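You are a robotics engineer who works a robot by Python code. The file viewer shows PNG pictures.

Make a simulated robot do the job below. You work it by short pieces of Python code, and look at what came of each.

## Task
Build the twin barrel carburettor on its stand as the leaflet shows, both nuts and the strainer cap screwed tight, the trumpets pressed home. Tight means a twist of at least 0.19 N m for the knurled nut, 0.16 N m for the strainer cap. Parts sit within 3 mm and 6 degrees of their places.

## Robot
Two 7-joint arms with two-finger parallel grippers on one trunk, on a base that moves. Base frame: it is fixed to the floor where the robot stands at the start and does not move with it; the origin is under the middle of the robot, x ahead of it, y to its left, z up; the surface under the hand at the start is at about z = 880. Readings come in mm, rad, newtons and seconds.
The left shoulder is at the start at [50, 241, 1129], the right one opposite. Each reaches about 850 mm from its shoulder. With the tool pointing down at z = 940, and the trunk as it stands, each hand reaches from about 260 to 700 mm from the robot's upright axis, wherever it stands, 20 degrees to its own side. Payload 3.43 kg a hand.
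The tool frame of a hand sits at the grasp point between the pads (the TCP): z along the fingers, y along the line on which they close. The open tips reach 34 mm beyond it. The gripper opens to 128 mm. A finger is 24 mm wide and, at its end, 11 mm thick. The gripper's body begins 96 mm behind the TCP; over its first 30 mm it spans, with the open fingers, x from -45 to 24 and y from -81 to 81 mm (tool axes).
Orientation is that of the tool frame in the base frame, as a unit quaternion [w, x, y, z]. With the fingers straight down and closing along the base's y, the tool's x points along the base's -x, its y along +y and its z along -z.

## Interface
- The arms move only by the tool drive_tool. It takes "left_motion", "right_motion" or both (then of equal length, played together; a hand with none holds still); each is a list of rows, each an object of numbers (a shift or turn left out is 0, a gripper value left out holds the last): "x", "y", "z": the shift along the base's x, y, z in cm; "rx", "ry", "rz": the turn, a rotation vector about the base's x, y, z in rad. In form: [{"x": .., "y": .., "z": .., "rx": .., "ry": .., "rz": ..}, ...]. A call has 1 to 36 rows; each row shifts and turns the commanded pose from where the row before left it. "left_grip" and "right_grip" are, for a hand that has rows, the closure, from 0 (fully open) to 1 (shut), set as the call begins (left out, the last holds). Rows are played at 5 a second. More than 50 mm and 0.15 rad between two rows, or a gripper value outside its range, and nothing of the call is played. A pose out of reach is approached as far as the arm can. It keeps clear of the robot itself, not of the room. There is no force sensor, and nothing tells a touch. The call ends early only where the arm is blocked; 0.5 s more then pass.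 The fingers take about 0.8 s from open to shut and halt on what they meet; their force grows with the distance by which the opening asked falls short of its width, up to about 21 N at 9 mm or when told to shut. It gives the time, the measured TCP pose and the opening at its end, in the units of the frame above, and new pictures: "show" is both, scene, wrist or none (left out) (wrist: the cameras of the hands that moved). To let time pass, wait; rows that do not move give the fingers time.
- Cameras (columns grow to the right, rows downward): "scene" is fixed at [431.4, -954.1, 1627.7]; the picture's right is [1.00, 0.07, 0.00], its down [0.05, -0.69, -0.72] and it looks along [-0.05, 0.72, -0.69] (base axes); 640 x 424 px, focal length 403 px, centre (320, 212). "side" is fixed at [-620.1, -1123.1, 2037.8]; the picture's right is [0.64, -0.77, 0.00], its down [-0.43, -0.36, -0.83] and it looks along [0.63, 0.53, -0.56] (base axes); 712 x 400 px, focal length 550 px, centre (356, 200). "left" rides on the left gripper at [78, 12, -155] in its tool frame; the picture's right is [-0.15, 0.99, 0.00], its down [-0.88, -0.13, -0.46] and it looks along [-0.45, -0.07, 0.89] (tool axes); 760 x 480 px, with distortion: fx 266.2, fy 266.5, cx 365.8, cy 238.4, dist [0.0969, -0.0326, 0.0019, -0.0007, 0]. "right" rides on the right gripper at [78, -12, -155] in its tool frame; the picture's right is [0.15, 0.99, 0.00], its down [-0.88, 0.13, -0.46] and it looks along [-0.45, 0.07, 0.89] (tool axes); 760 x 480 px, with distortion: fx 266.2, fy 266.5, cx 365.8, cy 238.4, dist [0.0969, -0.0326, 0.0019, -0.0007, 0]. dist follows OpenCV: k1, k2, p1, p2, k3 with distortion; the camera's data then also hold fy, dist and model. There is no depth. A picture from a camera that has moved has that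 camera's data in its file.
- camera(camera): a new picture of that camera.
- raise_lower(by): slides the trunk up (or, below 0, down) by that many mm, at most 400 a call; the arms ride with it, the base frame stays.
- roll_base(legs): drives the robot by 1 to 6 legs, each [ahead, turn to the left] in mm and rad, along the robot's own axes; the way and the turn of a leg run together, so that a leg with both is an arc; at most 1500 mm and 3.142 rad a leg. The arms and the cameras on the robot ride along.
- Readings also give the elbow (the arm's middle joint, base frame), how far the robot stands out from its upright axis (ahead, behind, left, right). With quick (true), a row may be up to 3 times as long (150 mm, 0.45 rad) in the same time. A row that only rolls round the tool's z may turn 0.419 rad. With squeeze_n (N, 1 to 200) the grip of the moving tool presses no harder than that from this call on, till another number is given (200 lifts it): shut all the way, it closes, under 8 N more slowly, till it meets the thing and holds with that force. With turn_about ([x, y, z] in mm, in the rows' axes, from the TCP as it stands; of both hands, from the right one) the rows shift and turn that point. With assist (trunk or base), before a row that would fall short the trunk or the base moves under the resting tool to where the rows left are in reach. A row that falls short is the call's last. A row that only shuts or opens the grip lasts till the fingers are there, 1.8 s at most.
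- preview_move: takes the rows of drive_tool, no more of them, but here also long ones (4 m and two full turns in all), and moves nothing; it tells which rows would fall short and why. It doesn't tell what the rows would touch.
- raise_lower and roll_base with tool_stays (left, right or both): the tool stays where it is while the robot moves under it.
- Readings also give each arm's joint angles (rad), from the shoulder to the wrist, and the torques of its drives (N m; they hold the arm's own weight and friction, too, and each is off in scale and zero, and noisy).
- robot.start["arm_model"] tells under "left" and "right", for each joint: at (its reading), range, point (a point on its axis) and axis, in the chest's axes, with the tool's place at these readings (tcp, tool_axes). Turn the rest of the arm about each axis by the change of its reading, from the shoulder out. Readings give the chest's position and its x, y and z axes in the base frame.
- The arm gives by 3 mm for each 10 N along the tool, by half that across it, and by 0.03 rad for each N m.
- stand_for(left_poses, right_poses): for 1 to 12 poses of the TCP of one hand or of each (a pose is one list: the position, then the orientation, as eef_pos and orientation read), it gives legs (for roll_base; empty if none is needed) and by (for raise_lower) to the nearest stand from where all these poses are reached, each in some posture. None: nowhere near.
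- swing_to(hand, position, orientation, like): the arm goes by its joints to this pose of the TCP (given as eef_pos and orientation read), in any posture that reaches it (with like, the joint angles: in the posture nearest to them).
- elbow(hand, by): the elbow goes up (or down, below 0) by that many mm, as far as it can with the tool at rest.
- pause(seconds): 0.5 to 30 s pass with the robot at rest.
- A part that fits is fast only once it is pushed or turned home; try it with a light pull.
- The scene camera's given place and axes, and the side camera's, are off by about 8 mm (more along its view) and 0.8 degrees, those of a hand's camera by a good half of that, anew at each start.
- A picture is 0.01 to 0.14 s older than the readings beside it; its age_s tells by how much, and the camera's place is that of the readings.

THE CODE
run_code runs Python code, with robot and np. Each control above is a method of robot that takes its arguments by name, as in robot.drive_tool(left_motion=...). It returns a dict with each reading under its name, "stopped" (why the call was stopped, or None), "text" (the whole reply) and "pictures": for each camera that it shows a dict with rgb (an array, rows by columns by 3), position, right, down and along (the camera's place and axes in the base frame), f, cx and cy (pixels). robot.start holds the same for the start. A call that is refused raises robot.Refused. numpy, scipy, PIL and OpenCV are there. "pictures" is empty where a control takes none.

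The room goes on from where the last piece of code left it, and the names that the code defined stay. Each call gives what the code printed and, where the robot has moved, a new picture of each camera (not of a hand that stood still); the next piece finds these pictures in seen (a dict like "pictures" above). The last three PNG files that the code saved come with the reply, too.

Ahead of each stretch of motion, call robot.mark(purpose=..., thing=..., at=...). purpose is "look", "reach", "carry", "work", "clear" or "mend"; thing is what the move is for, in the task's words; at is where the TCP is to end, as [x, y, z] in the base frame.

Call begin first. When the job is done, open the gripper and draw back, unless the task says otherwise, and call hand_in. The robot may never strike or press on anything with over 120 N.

Request:
begin()

```text
The code runs in /workdir/runs/start0.
t: 0.0
left_eef_pos: [342.0, 148.0, 1204.2]
left_orientation: [-0.001, 0.0, 1.0, 0.0]
left_grip_width: 127.8
left_joint angles: [2.304, 0.604, -1.459, 1.681, 2.281, -1.979, 1.265]
left_joint torques: [11.31, -2.17, 4.79, -3.87, -0.13, -0.01, -0.1]
left_elbow: [245.5, 400.6, 1307.9]
right_eef_pos: [366.0, -243.8, 1114.0]
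right_orientation: [0.0, 0.0, 1.0, 0.0]
right_grip_width: 128.0
right_joint angles: [1.984, 0.927, -1.325, 1.906, -1.108, 2.011, -2.025]
right_joint torques: [10.04, -1.87, 5.16, -2.82, 0.13, -0.05, -0.03]
right_elbow: [236.4, -476.2, 1212.9]
trunk travel left (down, up): [-300.0, 101.0]
robot x, y, heading: [-2.6, -1.3, 0.001]
stands out: [412.0, 280.0, 464.0, 544.0]
chest position: [0.1, -0.6, 1128.6]
chest axes: [[1.0, 0.0, 0.0], [0.0, 1.0, 0.0], [0.0, 0.0, 1.0]]
at 0 s; pictures: scene, right, left, side
```

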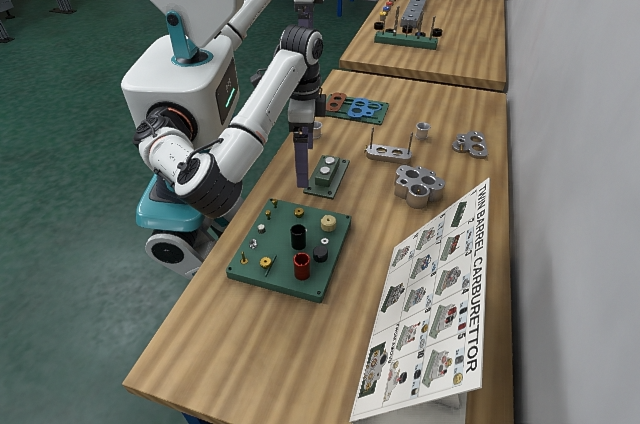

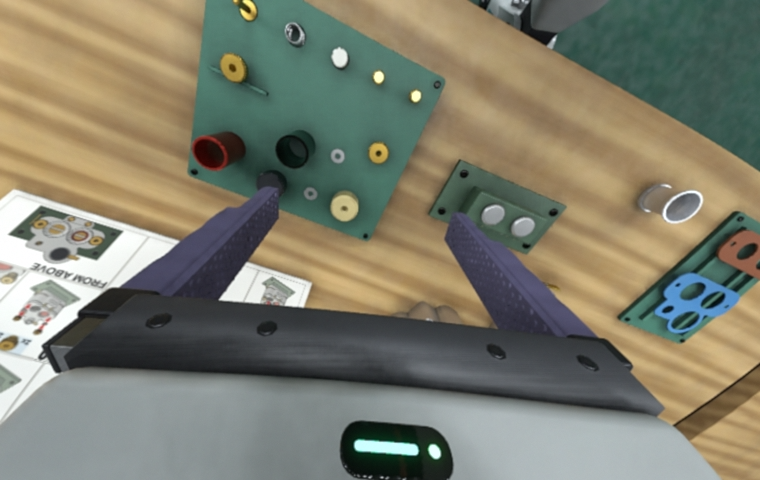

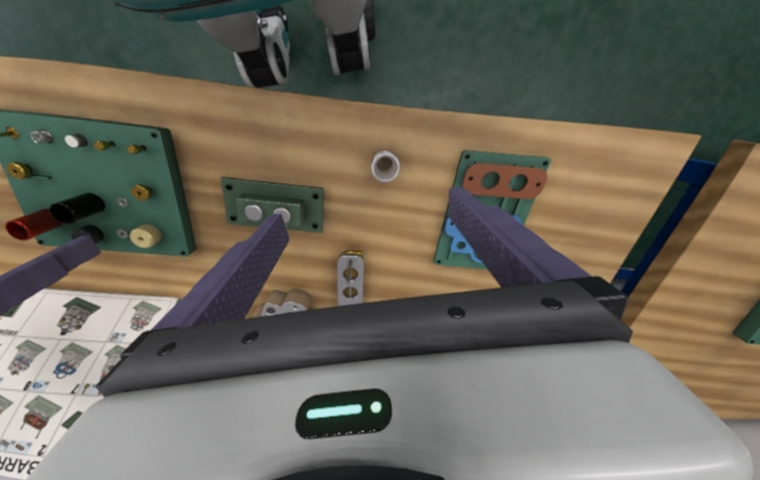

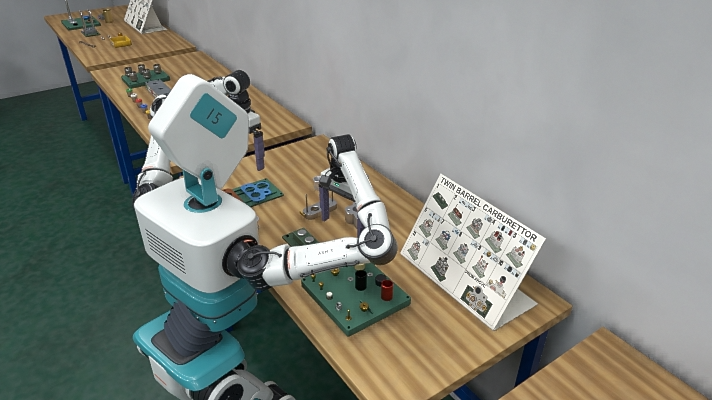

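```python
import numpy as np, cv2
from PIL import Image
print(robot.start.keys())
P=robot.start['pictures']
for k,v in P.items():
    print(k,{a:(b if a!='rgb' else b.shape) for a,b in v.items()})
def crop(img,x0,y0,x1,y1,s,name):
    im=Image.fromarray(np.asarray(img)[y0:y1,x0:x1]).resize(((x1-x0)*s,(y1-y0)*s),Image.BICUBIC); im.save(name)
crop(P['scene']['rgb'],340,170,500,424,5,'a.png')
crop(P['scene']['rgb'],210,80,500,310,4,'b.png')
crop(P['side']['rgb'],390,165,560,335,6,'c.png')
print(robot.start['arm_model'])
```

```text
dict_keys(['stopped', 'text', 't', 'left_eef_pos', 'left_orientation', 'left_grip_width', 'left_joint angles', 'left_joint torques', 'left_elbow', 'right_eef_pos', 'right_orientation', 'right_grip_width', 'right_joint angles', 'right_joint torques', 'right_elbow', 'trunk travel left (down, up)', 'robot x, y, heading', 'stands out', 'chest position', 'chest axes', 'pictures', 'arm_model'])
scene {'position': array([ 431.4, -954.1, 1627.7]), 'right': array([0.9974, 0.0723, 0.    ]), 'down': array([ 0.0502, -0.6918, -0.7203]), 'along': array([-0.0521,  0.7184, -0.6937]), 'f': 403.4, 'cx': 320.0, 'cy': 212.0, 'age_s': 0.066, 'rgb': (424, 640, 3)}
right {'position': array([ 288.2, -255.2, 1269.6]), 'right': array([-0.1465,  0.9892, -0.0011]), 'down': array([0.8807, 0.1309, 0.4553]), 'along': array([ 0.4505,  0.0658, -0.8903]), 'f': 266.2, 'cx': 365.8, 'cy': 238.4, 'fy': 266.5, 'dist': array([ 0.0969, -0.0326,  0.0019, -0.0007,  0.    ]), 'model': 'radial', 'age_s': 0.04, 'rgb': (480, 760, 3)}
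left {'position': array([ 264.3,  157.7, 1359. ]), 'right': array([ 0.1458,  0.9893, -0.0014]), 'down': array([ 0.881 , -0.1293,  0.4552]), 'along': array([ 0.4502, -0.0677, -0.8903]), 'f': 266.2, 'cx': 365.8, 'cy': 238.4, 'fy': 266.5, 'dist': array([ 0.0969, -0.0326,  0.0019, -0.0007,  0.    ]), 'model': 'radial', 'age_s': 0.044, 'rgb': (480, 760, 3)}
side {'position': array([ -620.1, -1123.1,  2037.8]), 'right': array([ 0.6434, -0.7656,  0.    ]), 'down': array([-0.4287, -0.3602, -0.8285]), 'along': array([ 0.6343,  0.533 , -0.56  ]), 'f': 549.5, 'cx': 356.0, 'cy': 200.0, 'age_s': 0.099, 'rgb': (400, 712, 3)}
{'left': {'at': [2.30436, 0.60388, -1.45927, 1.67988, 2.28202, -1.97938, 1.26536], 'range': [[-1.15192, 2.96706], [-0.40143, 2.56563], [-2.56563, 2.56563], [0.03491, 2.51327], [-2.86234, 2.86234], [-2.00713, 2.00713], [-3.00197, 3.00197]], 'point': [[50.0, 176.7, 0.0], [50.0, 241.1, 0.0], [106.9, 294.0, 51.2], [246.4, 400.8, 180.0], [285.8, 326.3, 230.2], [342.2, 147.8, 311.3], [342.1, 147.8, 256.3]], 'axis': [[0.0, -1.0, 0.0], [-0.6695, 0.0, 0.7428], [-0.6114, -0.5679, -0.5511], [0.7123, -0.0916, -0.6959], [-0.2761, 0.875, -0.3977], [-0.9538, -0.3004, 0.0012], [0.001, 0.0008, 1.0]], 'slides': [False, False, False, False, False, False, False], 'tcp': [341.9, 147.7, 75.3], 'tool_axes': [[-1.0, 0.0003, 0.001], [0.0003, 1.0, -0.0008], [-0.001, -0.0008, -1.0]]}, 'right': {'at': [1.98444, 0.92712, -1.32488, 1.9066, -1.10759, 2.00992, -2.02493], 'range': [[-1.15192, 2.96706], [-0.40143, 2.56563], [-2.56563, 2.56563], [0.03491, 2.51327], [-2.86234, 2.86234], [-2.00713, 2.00713], [-3.00197, 3.00197]], 'point': [[50.0, -176.8, 0.0], [50.0, -241.2, 0.0], [101.1, -315.5, 22.4], [232.6, -477.5, 85.5], [285.1, -410.7, 134.4], [366.2, -244.8, 221.2], [366.2, -244.8, 166.2]], 'axis':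 [[0.0, -1.0, 0.0], [0.402, 0.0, -0.9156], [0.5495, -0.7999, 0.2413], [-0.5683, -0.1461, 0.8098], [0.3972, 0.8132, 0.4255], [-0.8986, 0.4388, 0.0003], [-0.0001, 0.0004, -1.0]], 'slides': [False, False, False, False, False, False, False], 'tcp': [366.1, -244.7, -14.8], 'tool_axes': [[-1.0, 0.0, 0.0001], [0.0, 1.0, 0.0004], [-0.0001, 0.0004, -1.0]]}}
at 0 s; pictures: a.png, b.png, c.png
```

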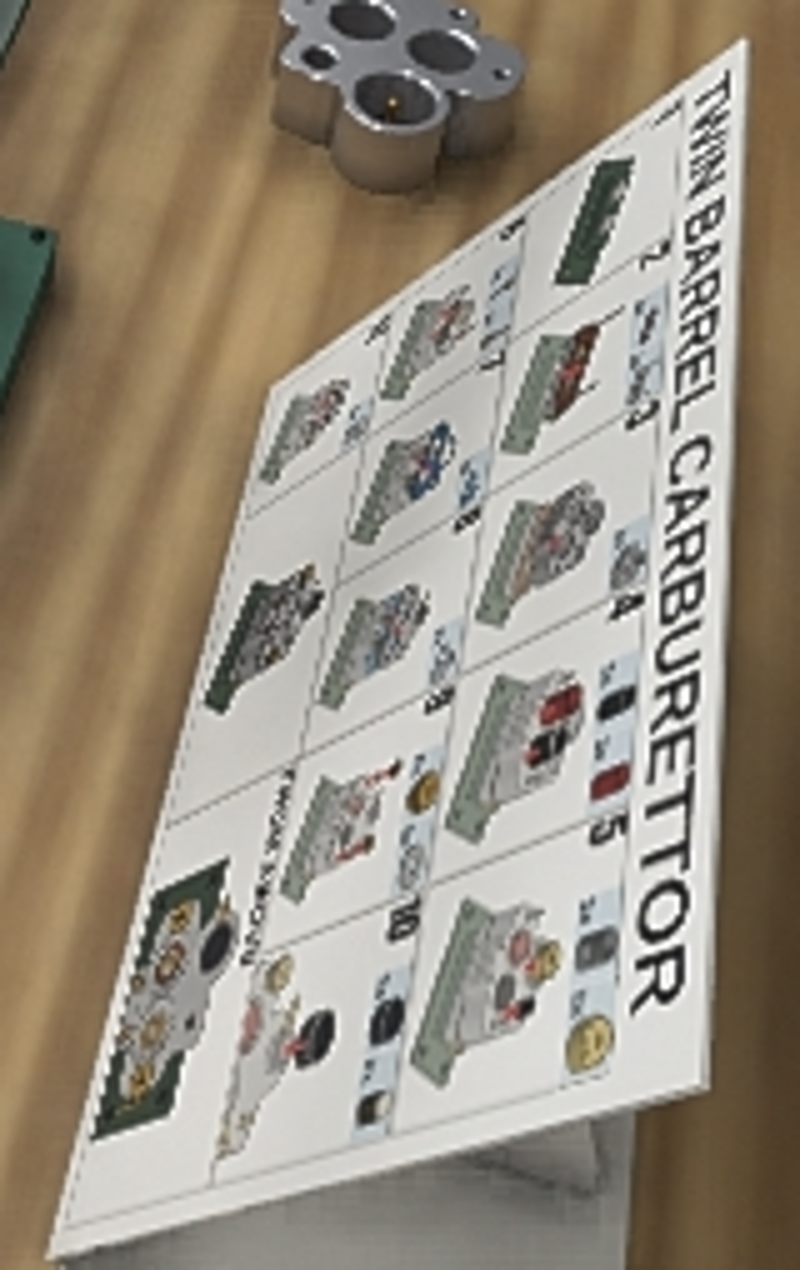

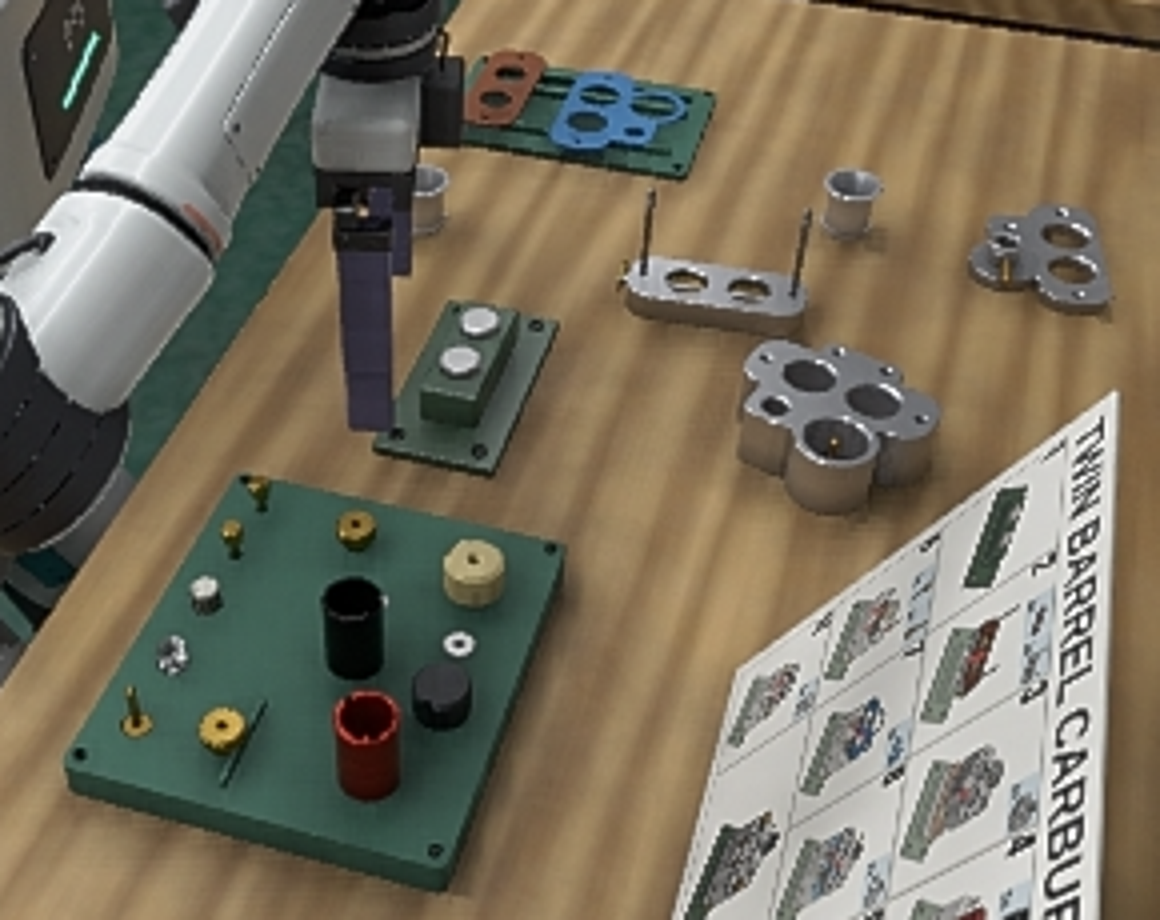

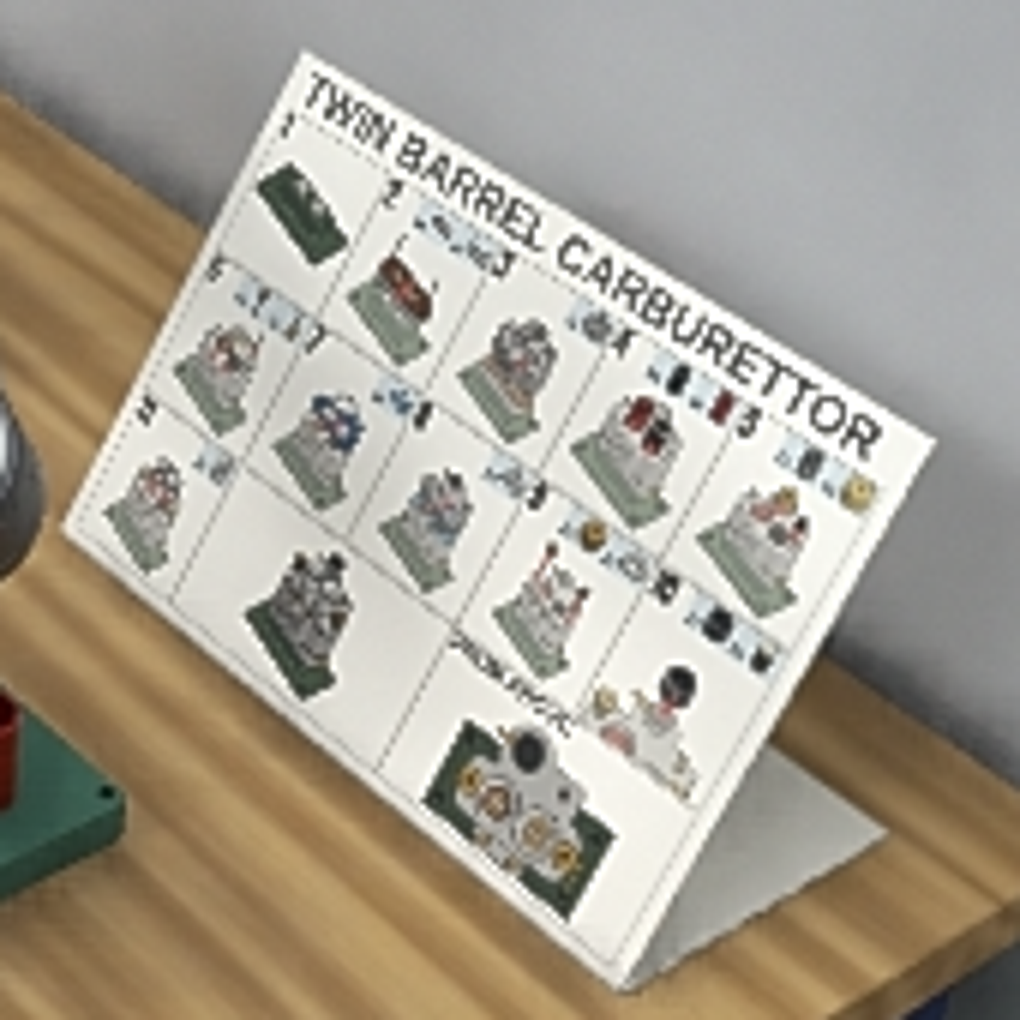

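```python
open('/workdir/u.py','w').write('''
import numpy as np, cv2
from PIL import Image, ImageDraw
from scipy.spatial.transform import Rotation as Rot
def Kof(c):
    return np.array([[c['f'],0,c['cx']],[0,c.get('fy',c['f']),c['cy']],[0,0,1.]])
def Rof(c):
    R=np.array([c['right'],c['down'],c['along']],float)
    u,s,vt=np.linalg.svd(R); return u@vt
def proj(c,X):
    X=np.atleast_2d(np.array(X,float)); p=(X-np.array(c['position']))@Rof(c).T
    x=p[:,0]/p[:,2]; y=p[:,1]/p[:,2]
    if 'dist' in c:
        k1,k2,p1,p2,k3=c['dist']; r2=x*x+y*y; r2=np.minimum(r2,3.2); d=1+k1*r2+k2*r2*r2+k3*r2**3
        x,y=x*d+2*p1*x*y+p2*(r2+2*x*x), y*d+p1*(r2+2*y*y)+2*p2*x*y
    return np.stack([c['f']*x+c['cx'],c.get('fy',c['f'])*y+c['cy']],1)
def ray(c,uv):
    uv=np.atleast_2d(np.array(uv,float))
    x0=(uv[:,0]-c['cx'])/c['f']; y0=(uv[:,1]-c['cy'])/c.get('fy',c['f'])
    x,y=x0.copy(),y0.copy()
    if 'dist' in c:
        k1,k2,p1,p2,k3=c['dist']
        for i in range(30):
            r2=x*x+y*y; d=1+k1*r2+k2*r2*r2+k3*r2**3
            x,y=(x0-2*p1*x*y-p2*(r2+2*x*x))/d,(y0-p1*(r2+2*y*y)-2*p2*x*y)/d
    d=np.stack([x,y,np.ones_like(x)],1)@Rof(c)
    return d/np.linalg.norm(d,axis=1)[:,None]
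def onz(c,uv,z):
    d=ray(c,uv); p=np.array(c['position'],float)
    return p+d*((z-p[2])/d[:,2])[:,None]
def tri(obs):
    A=np.zeros((3,3)); b=np.zeros(3)
    for c,uv in obs:
        d=ray(c,uv)[0]; M=np.eye(3)-np.outer(d,d); A+=M; b+=M@np.array(c['position'])
    X=np.linalg.solve(A,b)
    return X,[np.round(proj(c,X)[0]-np.array(uv),1) for c,uv in obs]
def crop(img,x0,y0,x1,y1,s,name,grid=0):
    im=Image.fromarray(np.asarray(img)[y0:y1,x0:x1]).resize(((x1-x0)*s,(y1-y0)*s),Image.BICUBIC)
    if grid:
        d=ImageDraw.Draw(im)
        for x in range((x0//grid+1)*grid,x1,grid):
            d.line([((x-x0+.5)*s,0),((x-x0+.5)*s,8)],fill=(255,255,0)); d.text(((x-x0+.5)*s+2,8),str(x),fill=(255,255,0))
        for y in range((y0//grid+1)*grid,y1,grid):
            d.line([(0,(y-y0+.5)*s),(8,(y-y0+.5)*s)],fill=(255,255,0)); d.text((10,(y-y0+.5)*s-5),str(y),fill=(255,255,0))
    im.save(name); return im
def q2R(q): return Rot.from_quat([q[1],q[2],q[3],q[0]]).as_matrix()
def R2q(R):
    q=Rot.from_matrix(R).as_quat(); return [q[3],q[0],q[1],q[2]]
def plane_view(c,O,ex,ey,w,h,s,interp=cv2.INTER_CUBIC):
    # image of a plane: pixel (i,j) -> O+ex*i/s+ey*j/s
    i,j=np.meshgrid(np.arange(int(w*s)),np.arange(int(h*s)))
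    X=np.array(O,float)+i.reshape(-1,1)/s*np.array(ex,float)+j.reshape(-1,1)/s*np.array(ey,float)
    uv=proj(c,X).astype(np.float32)
    return cv2.remap(np.asarray(c['rgb']),uv[:,0].reshape(i.shape),uv[:,1].reshape(i.shape),interp)
def top(c,xc,yc,z,half,s,name=None,grid=10):
    # up = +x, left = +y
    a=plane_view(c,[xc+half,yc+half,z],[0,-1,0],[-1,0,0],2*half,2*half,s)
    im=Image.fromarray(a); d=ImageDraw.Draw(im)
    if grid:
        for y in range(int(np.ceil((yc-half)/grid))*grid,int(yc+half)+1,grid):
            u=(yc+half-y)*s; d.line([(u,0),(u,8)],fill=(255,255,0)); d.text((u+2,8),str(y),fill=(255,255,0))
        for x in range(int(np.ceil((xc-half)/grid))*grid,int(xc+half)+1,grid):
            v=(xc+half-x)*s; d.line([(0,v),(8,v)],fill=(255,255,0)); d.text((10,v-5),str(x),fill=(255,255,0))
    if name: im.save(name)
    return im
''')
exec(open('/workdir/u.py').read())
np.set_printoptions(precision=2,suppress=True,linewidth=160)
S,D,RR,LL=P['scene'],P['side'],P['right'],P['left']
cs={'TL':((489.3,177.5),(440.3,173.2)),'TR':((482,387),(546,238.2)),'BR':((350,421),(493.7,330)),'BL':((394,247),(400.3,252.8))}
LF={}
for k,(a,b) in cs.items():
    LF[k],e=tri([(S,a),(D,b)]); print(k,LF[k],e)
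top(S,500,0,880,400,1.25,'a.png',50)
top(RR,450,-100,880,400,1.25,'b.png',50)
top(LL,450,0,880,400,1.25,'c.png',50)
```

```text
TL [ 696.89 -360.88 1145.19] [array([-3.1,  7.7]), array([-1.1, -4.6])]
TR [ 613.98 -746.45 1123.11] [array([ 0.4, 13.6]), array([-4.3, -4. ])]
BR [ 465.69 -707.89  860.33] [array([-0.3, 10.1]), array([-4.4, -3.8])]
BL [ 559.67 -314.18  882.21] [array([-1.6,  6.9]), array([-2.3, -4.6])]
at 0 s; pictures: a.png, b.png, c.png
```

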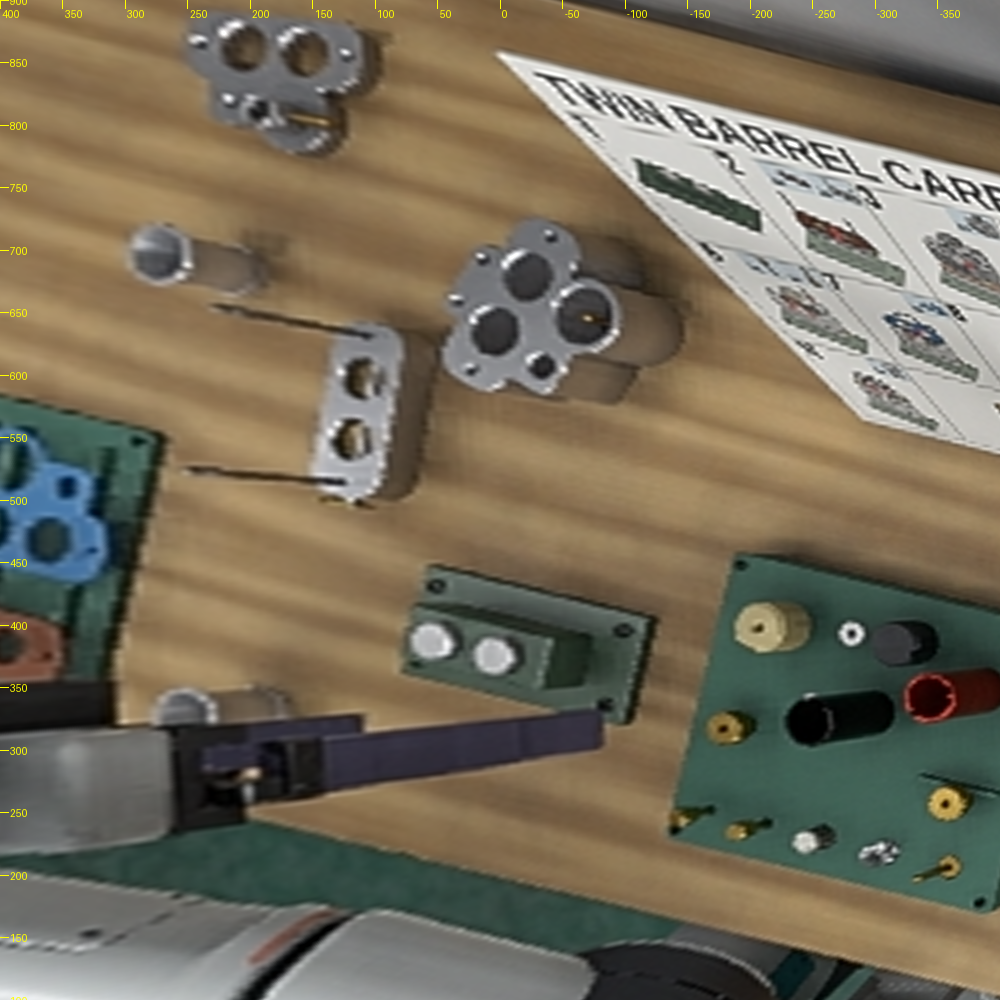

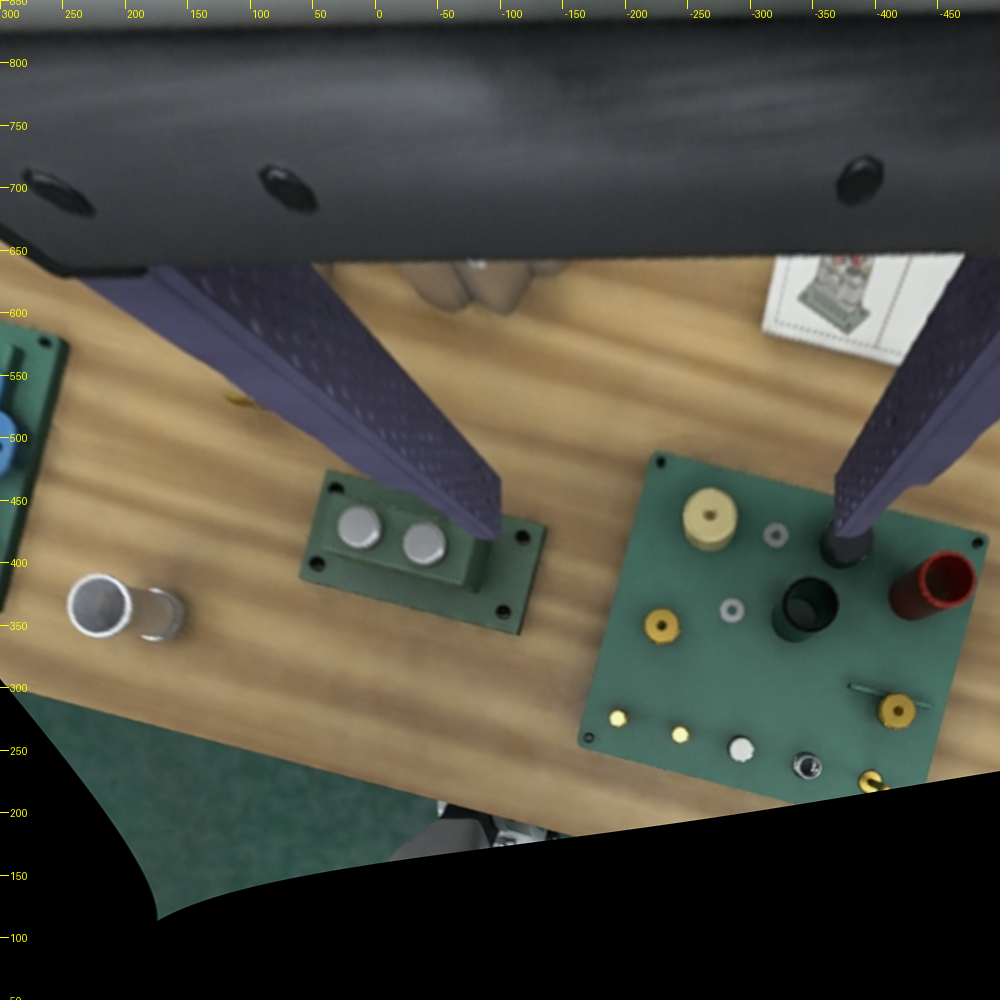

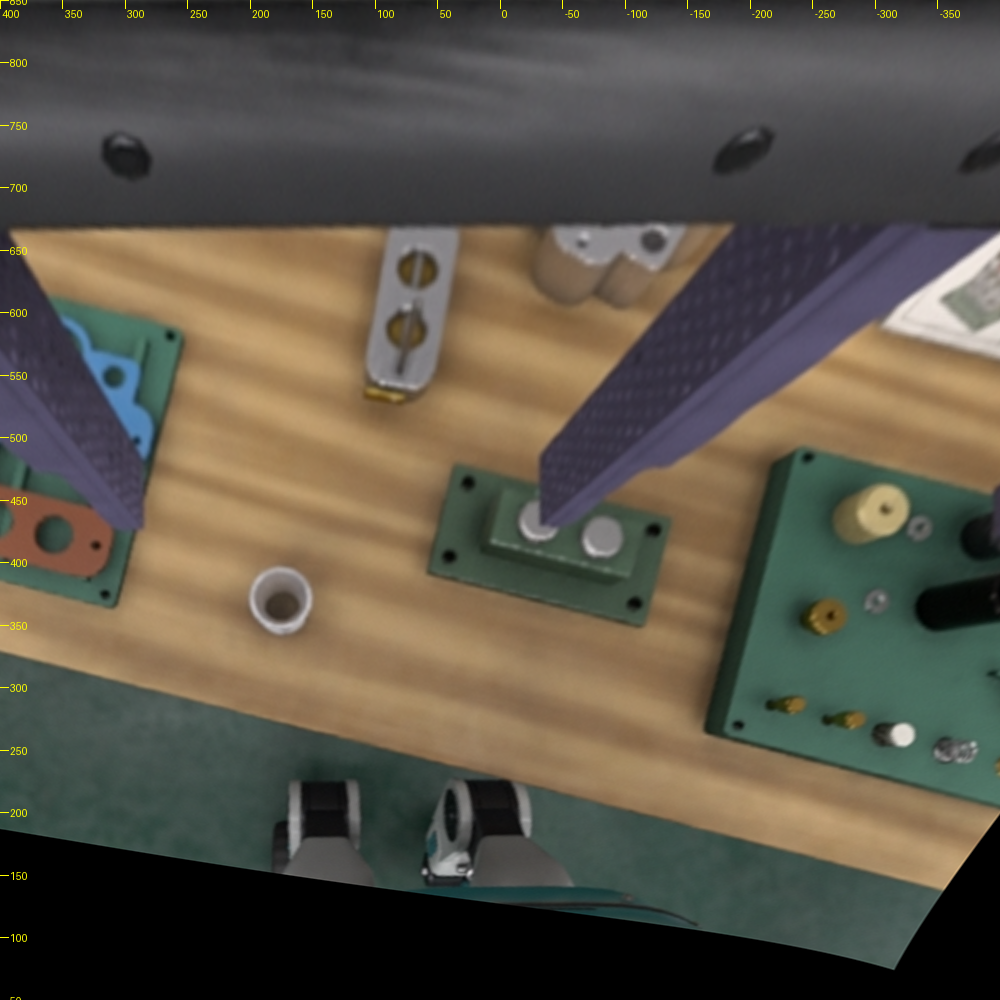

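```python
open('/workdir/m.py','w').write('''
import pickle
LOG=globals().get('LOG',[])
def Rz(a): return Rot.from_euler('z',a,degrees=True).as_matrix()
def Ry(a): return Rot.from_euler('y',a,degrees=True).as_matrix()
def Rx(a): return Rot.from_euler('x',a,degrees=True).as_matrix()
R0=np.diag([-1.,1,-1])
def Rt(yaw,tilt=0,roll=0): return Rz(yaw)@Ry(-tilt)@Rx(roll)@R0
def note_state(r,tag=''):
    global LAST
    LAST=r
    out=[]
    for k,c in r.get('pictures',{}).items():
        c=dict(c); c['name']=k; c['tag']=tag; c['t']=r['t']; c['id']=len(LOG)
        if k in('left','right'):
            c['tp']=np.array(r[k+'_eef_pos'],float); c['tq']=np.array(r[k+'_orientation'],float); c['w']=r[k+'_grip_width']; c['q']=np.array(r[k+'_joint angles'])
        LOG.append(c); out.append((c['id'],k))
    return out
def mkrows(p0,Ra,wps,v=40,w=0.13,ease=True):
    # wps: list of (pos,R[,v]); piecewise path, rows within limits
    rows=[]; p=np.array(p0,float); R=Ra
    for wp in wps:
        p1=np.array(wp[0],float); R1=R if wp[1] is None else wp[1]; vv=wp[2] if len(wp)>2 else v
        rv=Rot.from_matrix(R1@R.T).as_rotvec(); dp=p1-p
        n=max(1,int(np.ceil(max(np.linalg.norm(dp)/vv,np.linalg.norm(rv)/w)-1e-6)))
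        for i in range(n):
            rows.append(dict(x=dp[0]/n/10,y=dp[1]/n/10,z=dp[2]/n/10,rx=rv[0]/n,ry=rv[1]/n,rz=rv[2]/n))
        p=p1;R=R1
    return [{k:float(x) for k,x in r.items()} for r in rows],p,R
def meas(h,r=None):
    r=r or LAST
    return np.array(r[h+'_eef_pos'],float),q2R(r[h+'_orientation'])
def status(h):
    p,R=meas(h); pc,Rc=CMD[h]
    print(h,'t',LAST['t'],'pos',p,'err',p-pc,'roterr(deg)',np.degrees(Rot.from_matrix(R@Rc.T).as_rotvec()),'w',LAST[h+'_grip_width'],'stopped',LAST['stopped'])
    print('   q',LAST[h+'_joint angles'],'tau',LAST[h+'_joint torques'],'chest',LAST['chest position'])
def go(h,wps,width=None,show='wrist',v=40,w=0.13,tag='',quiet=False,**kw):
    rows,p,R=mkrows(*CMD[h],wps,v,w)
    a={h+'_motion':rows}
    if width is not None: a[h+'_grip']=float(np.clip(1-width/128,0,1))
    if show: a['show']=show
    r=robot.drive_tool(**a,**kw)
    CMD[h]=(p,R); ids=note_state(r,tag)
    if not quiet: status(h); print('   pics',ids,'rows',len(rows))
    if r['stopped']:
        print(r['text']); CMD[h]=meas(h); raise RuntimeError('stopped')
    return r
def prev(h,wps,v=40,w=0.13):
    rows,p,R=mkrows(*CMD[h],wps,v,w)
    if len(rows)>36: rows,p,R=mkrows(*CMD[h],wps,4000,3)
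    r=robot.preview_move(**{h+'_motion':rows}); print(len(rows),r['text']); return r
def snap(k,tag=''):
    r=robot.camera(camera=k)
    if 'left_eef_pos' not in r:
        r={**LAST,**r}
    ids=note_state(r,tag); return LOG[ids[0][0]]
''')
exec(open('/workdir/m.py').read())
print(note_state(robot.start,'start'))
CMD={h:(meas(h)[0],R0.copy()) for h in('left','right')}
yaw=-13
n=Rz(yaw)@np.array([np.cos(np.radians(28)),0,-np.sin(np.radians(28))])
ex=Rz(yaw)@np.array([0,-1,0]); ey=np.cross(n,ex)
print(n,ex,ey)
LC=np.array([588,-528,1015.])
def campose(cam,R,h='right'):
    return cam-R@np.array([78,-12 if h=='right' else 12,-155])
Rl=Rt(yaw-5,45)
cam=LC-250*n-ex*90
p1=campose(cam,Rl); print(p1, (LC-p1-34*Rl[:,2])@n)
# simulate view
def fakecam(p,R,h):
    c0=LOG[1] if h=='right' else LOG[2]
    Rt0=q2R(c0['tq']); c=dict(c0)
    c['position']=p+R@Rt0.T@(c0['position']-c0['tp'])
    for k in('right','down','along'): c[k]=R@Rt0.T@c0[k]
    return c
fc=fakecam(p1,Rl,'right')
print(proj(fc,[LC+ex*a+ey*b for a in(-200,0,200) for b in(-115,0,150)]))
prev('right',[(p1,Rl)])
r=robot.camera(camera='right'); print(r.keys()); print(np.abs(r['pictures']['right']['rgb'].astype(int)-LOG[1]['rgb']).mean())
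```

```text
[(0, 'scene'), (1, 'right'), (2, 'left'), (3, 'side')]
[ 0.86 -0.2  -0.47] [-0.22 -0.97  0.  ] [-0.46  0.11 -0.88]
[ 553.57 -430.15 1077.92] 46.16429810309679
[[474.92 322.48]
 [496.17 203.76]
 [536.42   8.72]
 [271.93 299.78]
 [277.28 181.75]
 [281.58 -13.4 ]
 [ 59.06 280.81]
 [ 47.81 156.27]
 [ 38.06 -32.1 ]]
7 every row is in reach
dict_keys(['stopped', 'text', 'taken', 'pictures'])
9.693857821637426
at 0 s; pictures: scene, side
```

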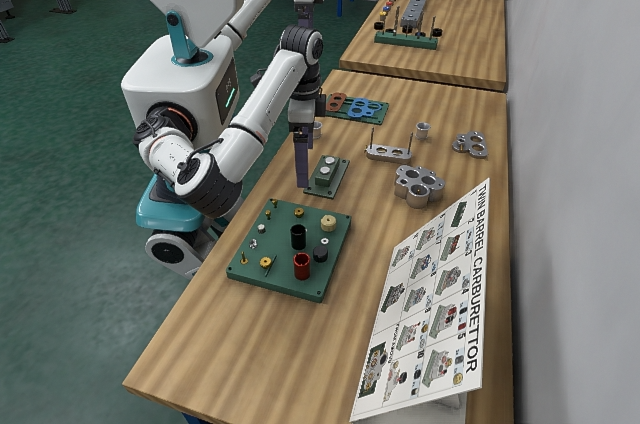

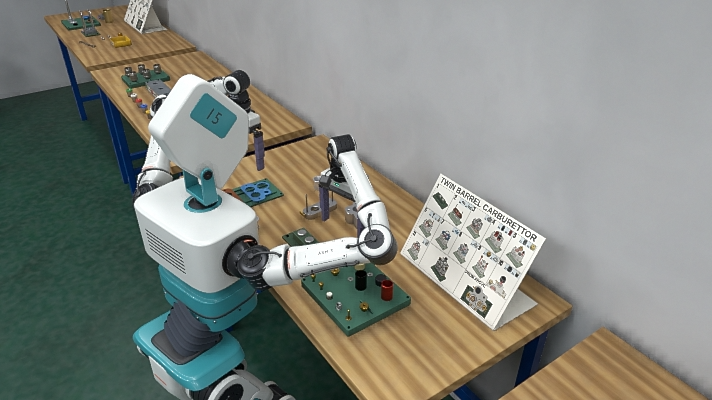

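```python
rs=[robot.camera(camera='right') for i in range(3)]
ims=[r['pictures']['right']['rgb'].astype(float) for r in rs]
print(rs[0]['text'],rs[0]['taken'])
print(np.abs(ims[0]-ims[1]).mean(),np.abs(ims[2]-ims[1]).mean(),[i.mean() for i in ims],LOG[1]['rgb'].mean())
print({k:v for k,v in rs[0]['pictures']['right'].items() if k!='rgb'})
crop(ims[0].astype(np.uint8),170,0,460,250,4,'a.png')
crop(LOG[1]['rgb'],170,0,460,250,4,'b.png')
```

```text
taken 
3.616228070175439 10.893056469298246 [np.float64(124.71193165204679), np.float64(121.11170138888889), np.float64(110.21909813596491)] 107.68783077485381
{'position': array([ 288.2, -255.2, 1269.6]), 'right': array([-0.15,  0.99, -0.  ]), 'down': array([0.88, 0.13, 0.46]), 'along': array([ 0.45,  0.07, -0.89]), 'f': 266.2, 'cx': 365.8, 'cy': 238.4, 'fy': 266.5, 'dist': array([ 0.1 , -0.03,  0.  , -0.  ,  0.  ]), 'model': 'radial', 'age_s': 0.04}
at 0 s; pictures: a.png, b.png
```

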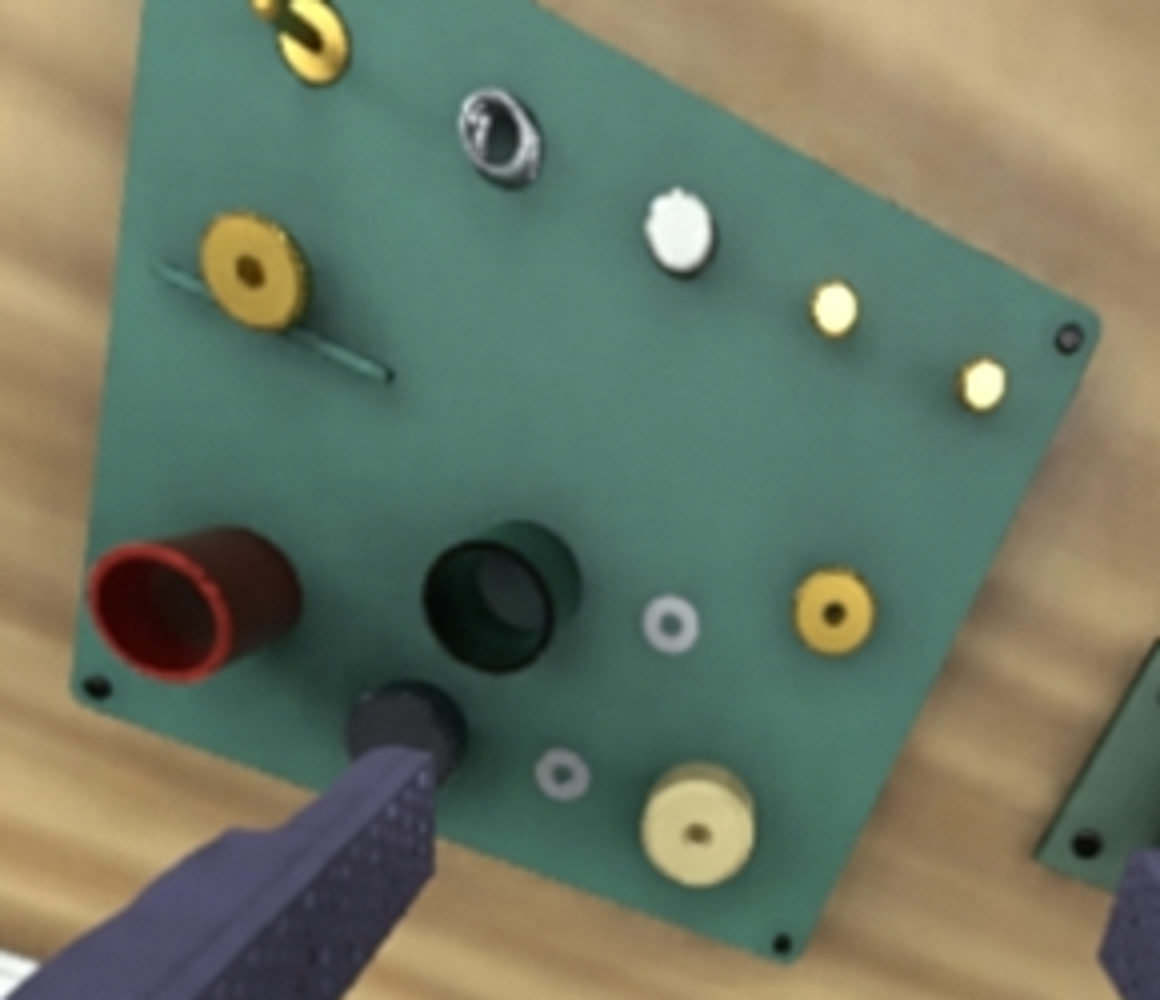

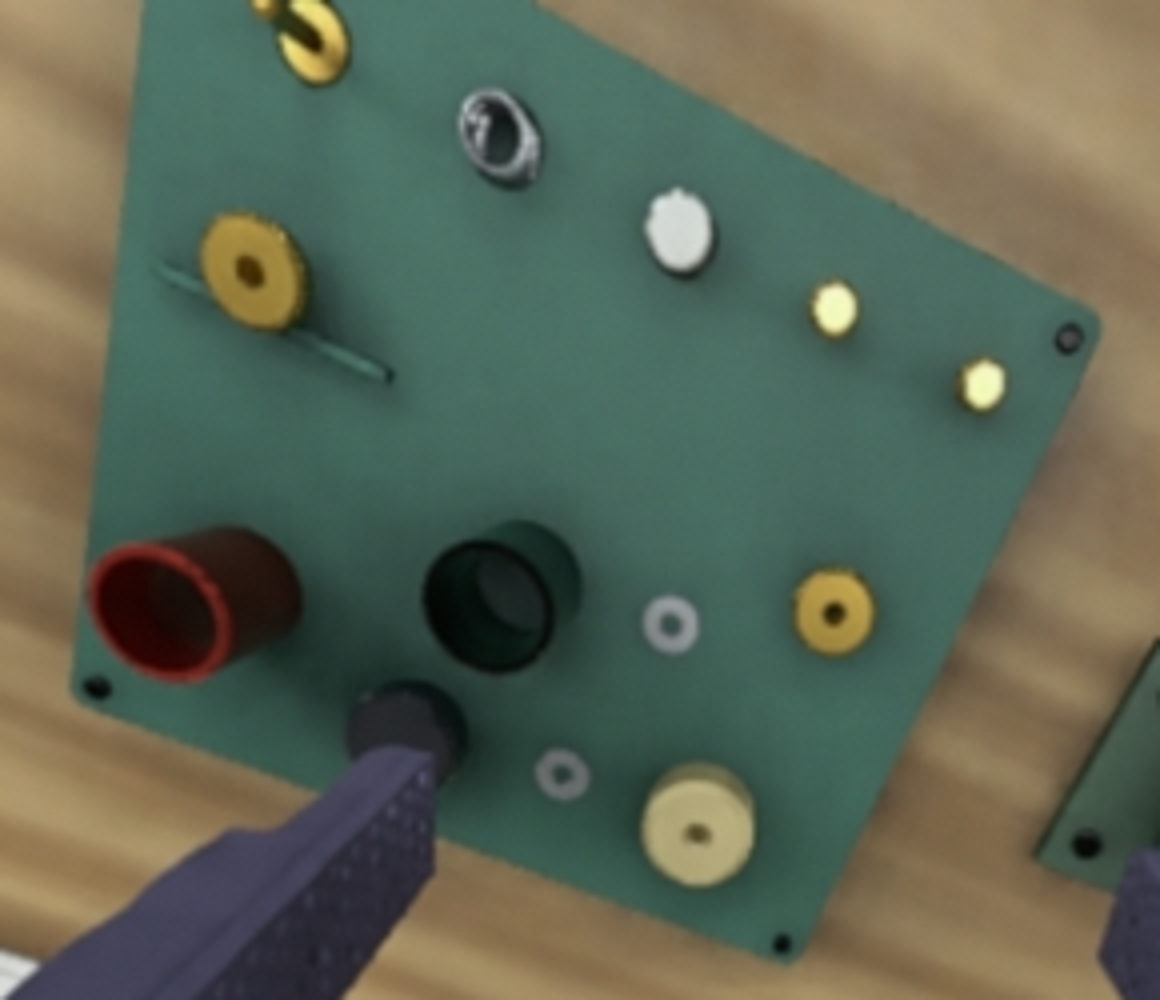

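```python
def avgsnap(k,n=8,tag=''):
    ims=[]
    for i in range(n):
        r=robot.camera(camera=k); c=r['pictures'][k]; ims.append(c['rgb'].astype(np.float32))
    m=np.mean([i.mean() for i in ims]); im=np.mean([i*m/i.mean() for i in ims],0)
    r={**LAST,**r}; c['f32']=im; c['rgb']=np.clip(im+.5,0,255).astype(np.uint8)
    ids=note_state(r,tag); return LOG[ids[0][0]]
def sharp(c,sig=0.9,it=15):
    im=c.get('f32',c['rgb']).astype(np.float32)+1; e=im.copy()
    for i in range(it):
        e*=cv2.GaussianBlur(im/(cv2.GaussianBlur(e,(0,0),sig)+1e-3),(0,0),sig)
    d=dict(c); d['rgb']=np.clip(e-1,0,255).astype(np.uint8); return d
for k in('right','left','scene','side'): print(avgsnap(k,8,'start')['id'])
Rl=Rt(yaw-5,45)
cam=LC-245*n-ex*80-ey*18
p1=campose(cam,Rl)
robot.mark(purpose='look',thing='leaflet',at=p1.tolist())
go('right',[(p1,Rl)],v=35,w=0.1)
c=avgsnap('right',8,'leaf1'); print(c['id'])
Image.fromarray(plane_view(sharp(c),LC-ex*220-ey*170,ex,ey,440,340,3)).save('a.png')
```

```text
4
5
6
7
right t 2.3 pos [ 563.4 -441.1 1092.1] err [-0.45  1.69  0.63] roterr(deg) [ 0.17  0.1  -0.12] w 128.0 stopped None
   q [1.95, 1.265, -1.607, 1.819, -1.976, 1.344, -2.265] tau [10.34, -2.88, 7.18, -1.13, -0.42, -0.47, -0.07] chest [-0.3, -0.7, 1129.5]
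   pics [(8, 'right')] rows 9
9
at 2 s; pictures: scene, right, side, a.png
```

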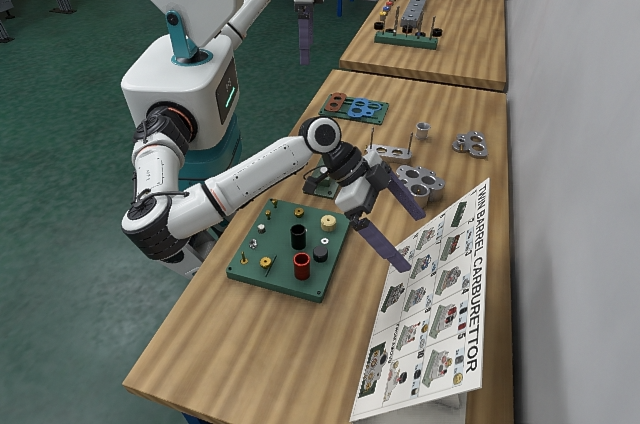

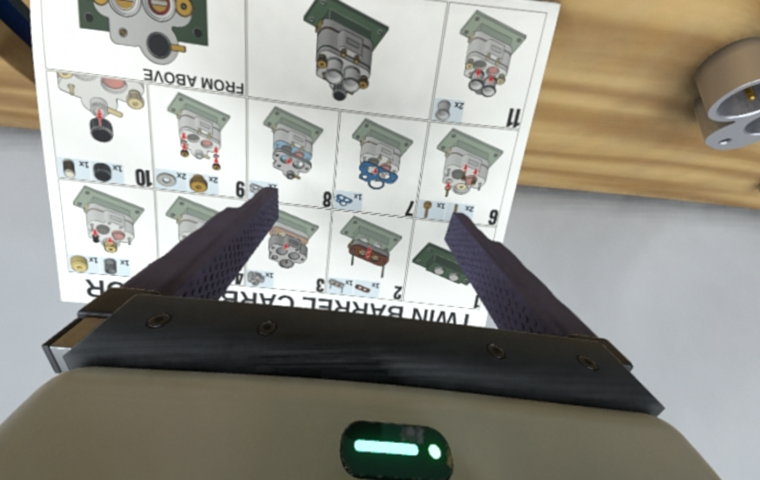

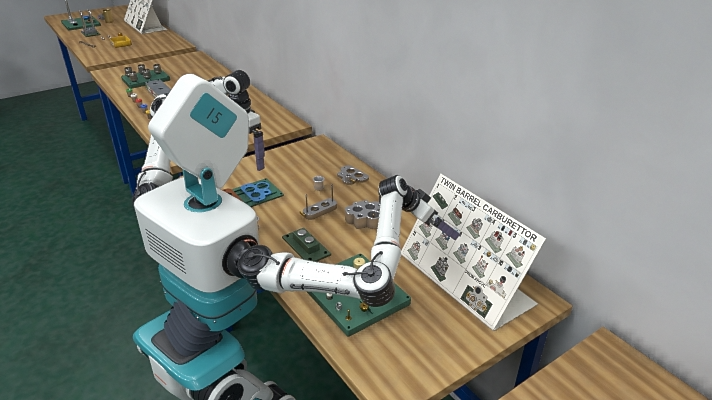

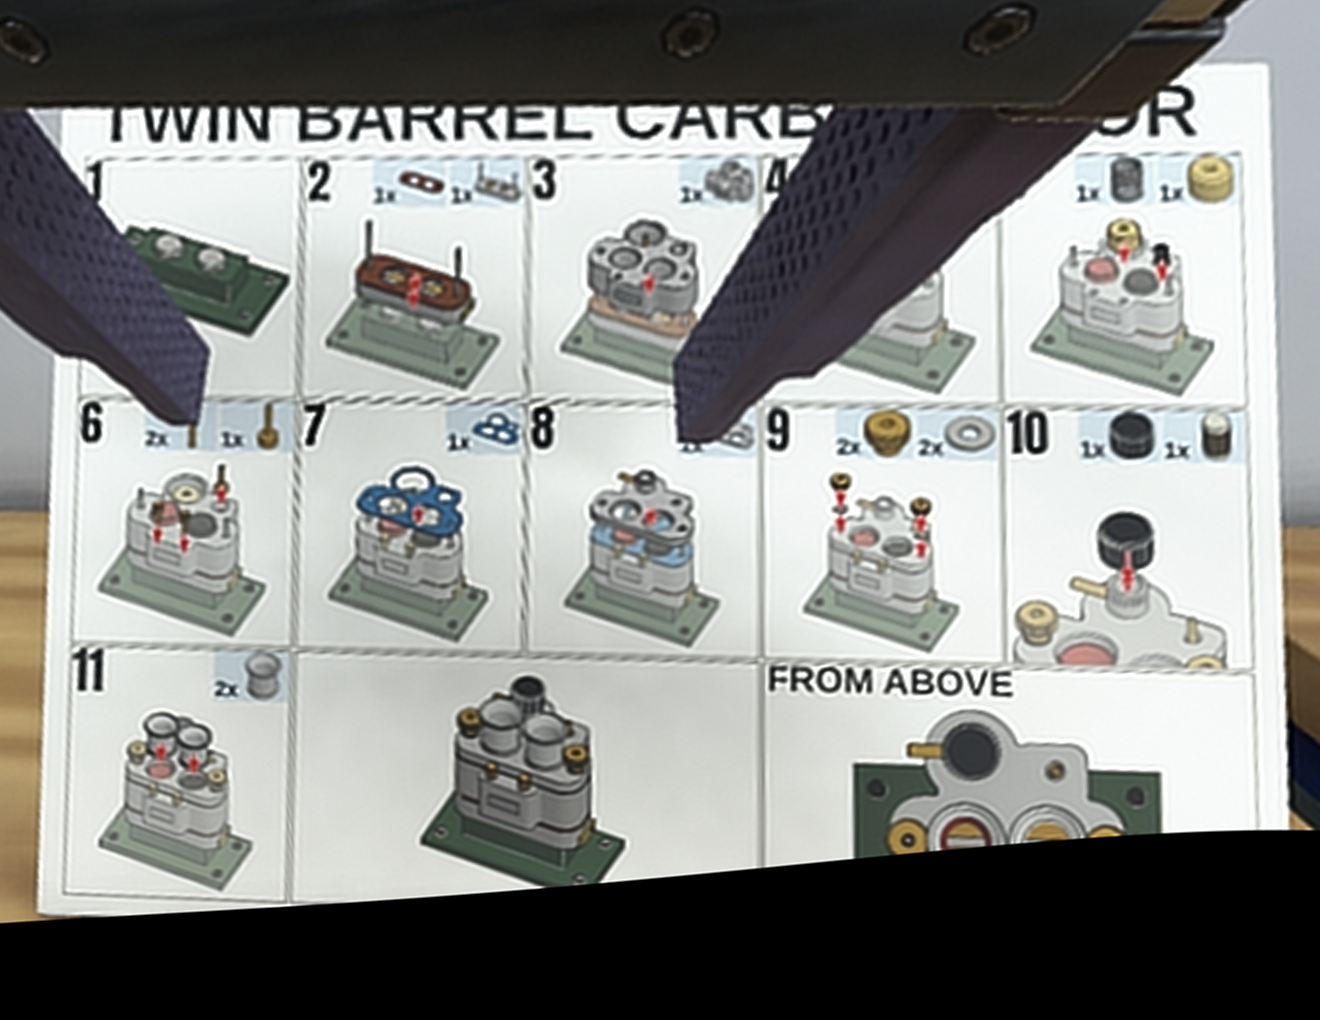

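```python
c=sharp(LOG[9],0.9,25)
O=LC-ex*220-ey*170
def pan(c,x0,y0,x1,y1,s,name): Image.fromarray(plane_view(c,O+ex*x0/3+ey*y0/3,ex,ey,(x1-x0)/3,(y1-y0)/3,s,cv2.INTER_LANCZOS4)).save(name)
pan(c,290,150,770,660,7,'a.png')
pan(c,750,150,1260,680,7,'b.png')
pan(c,60,390,660,910,7,'c.png')
for k in('scene','side'): print(avgsnap(k,12,'leaf1')['id'])
```

```text
10
11
at 2 s; pictures: a.png, b.png, c.png
```

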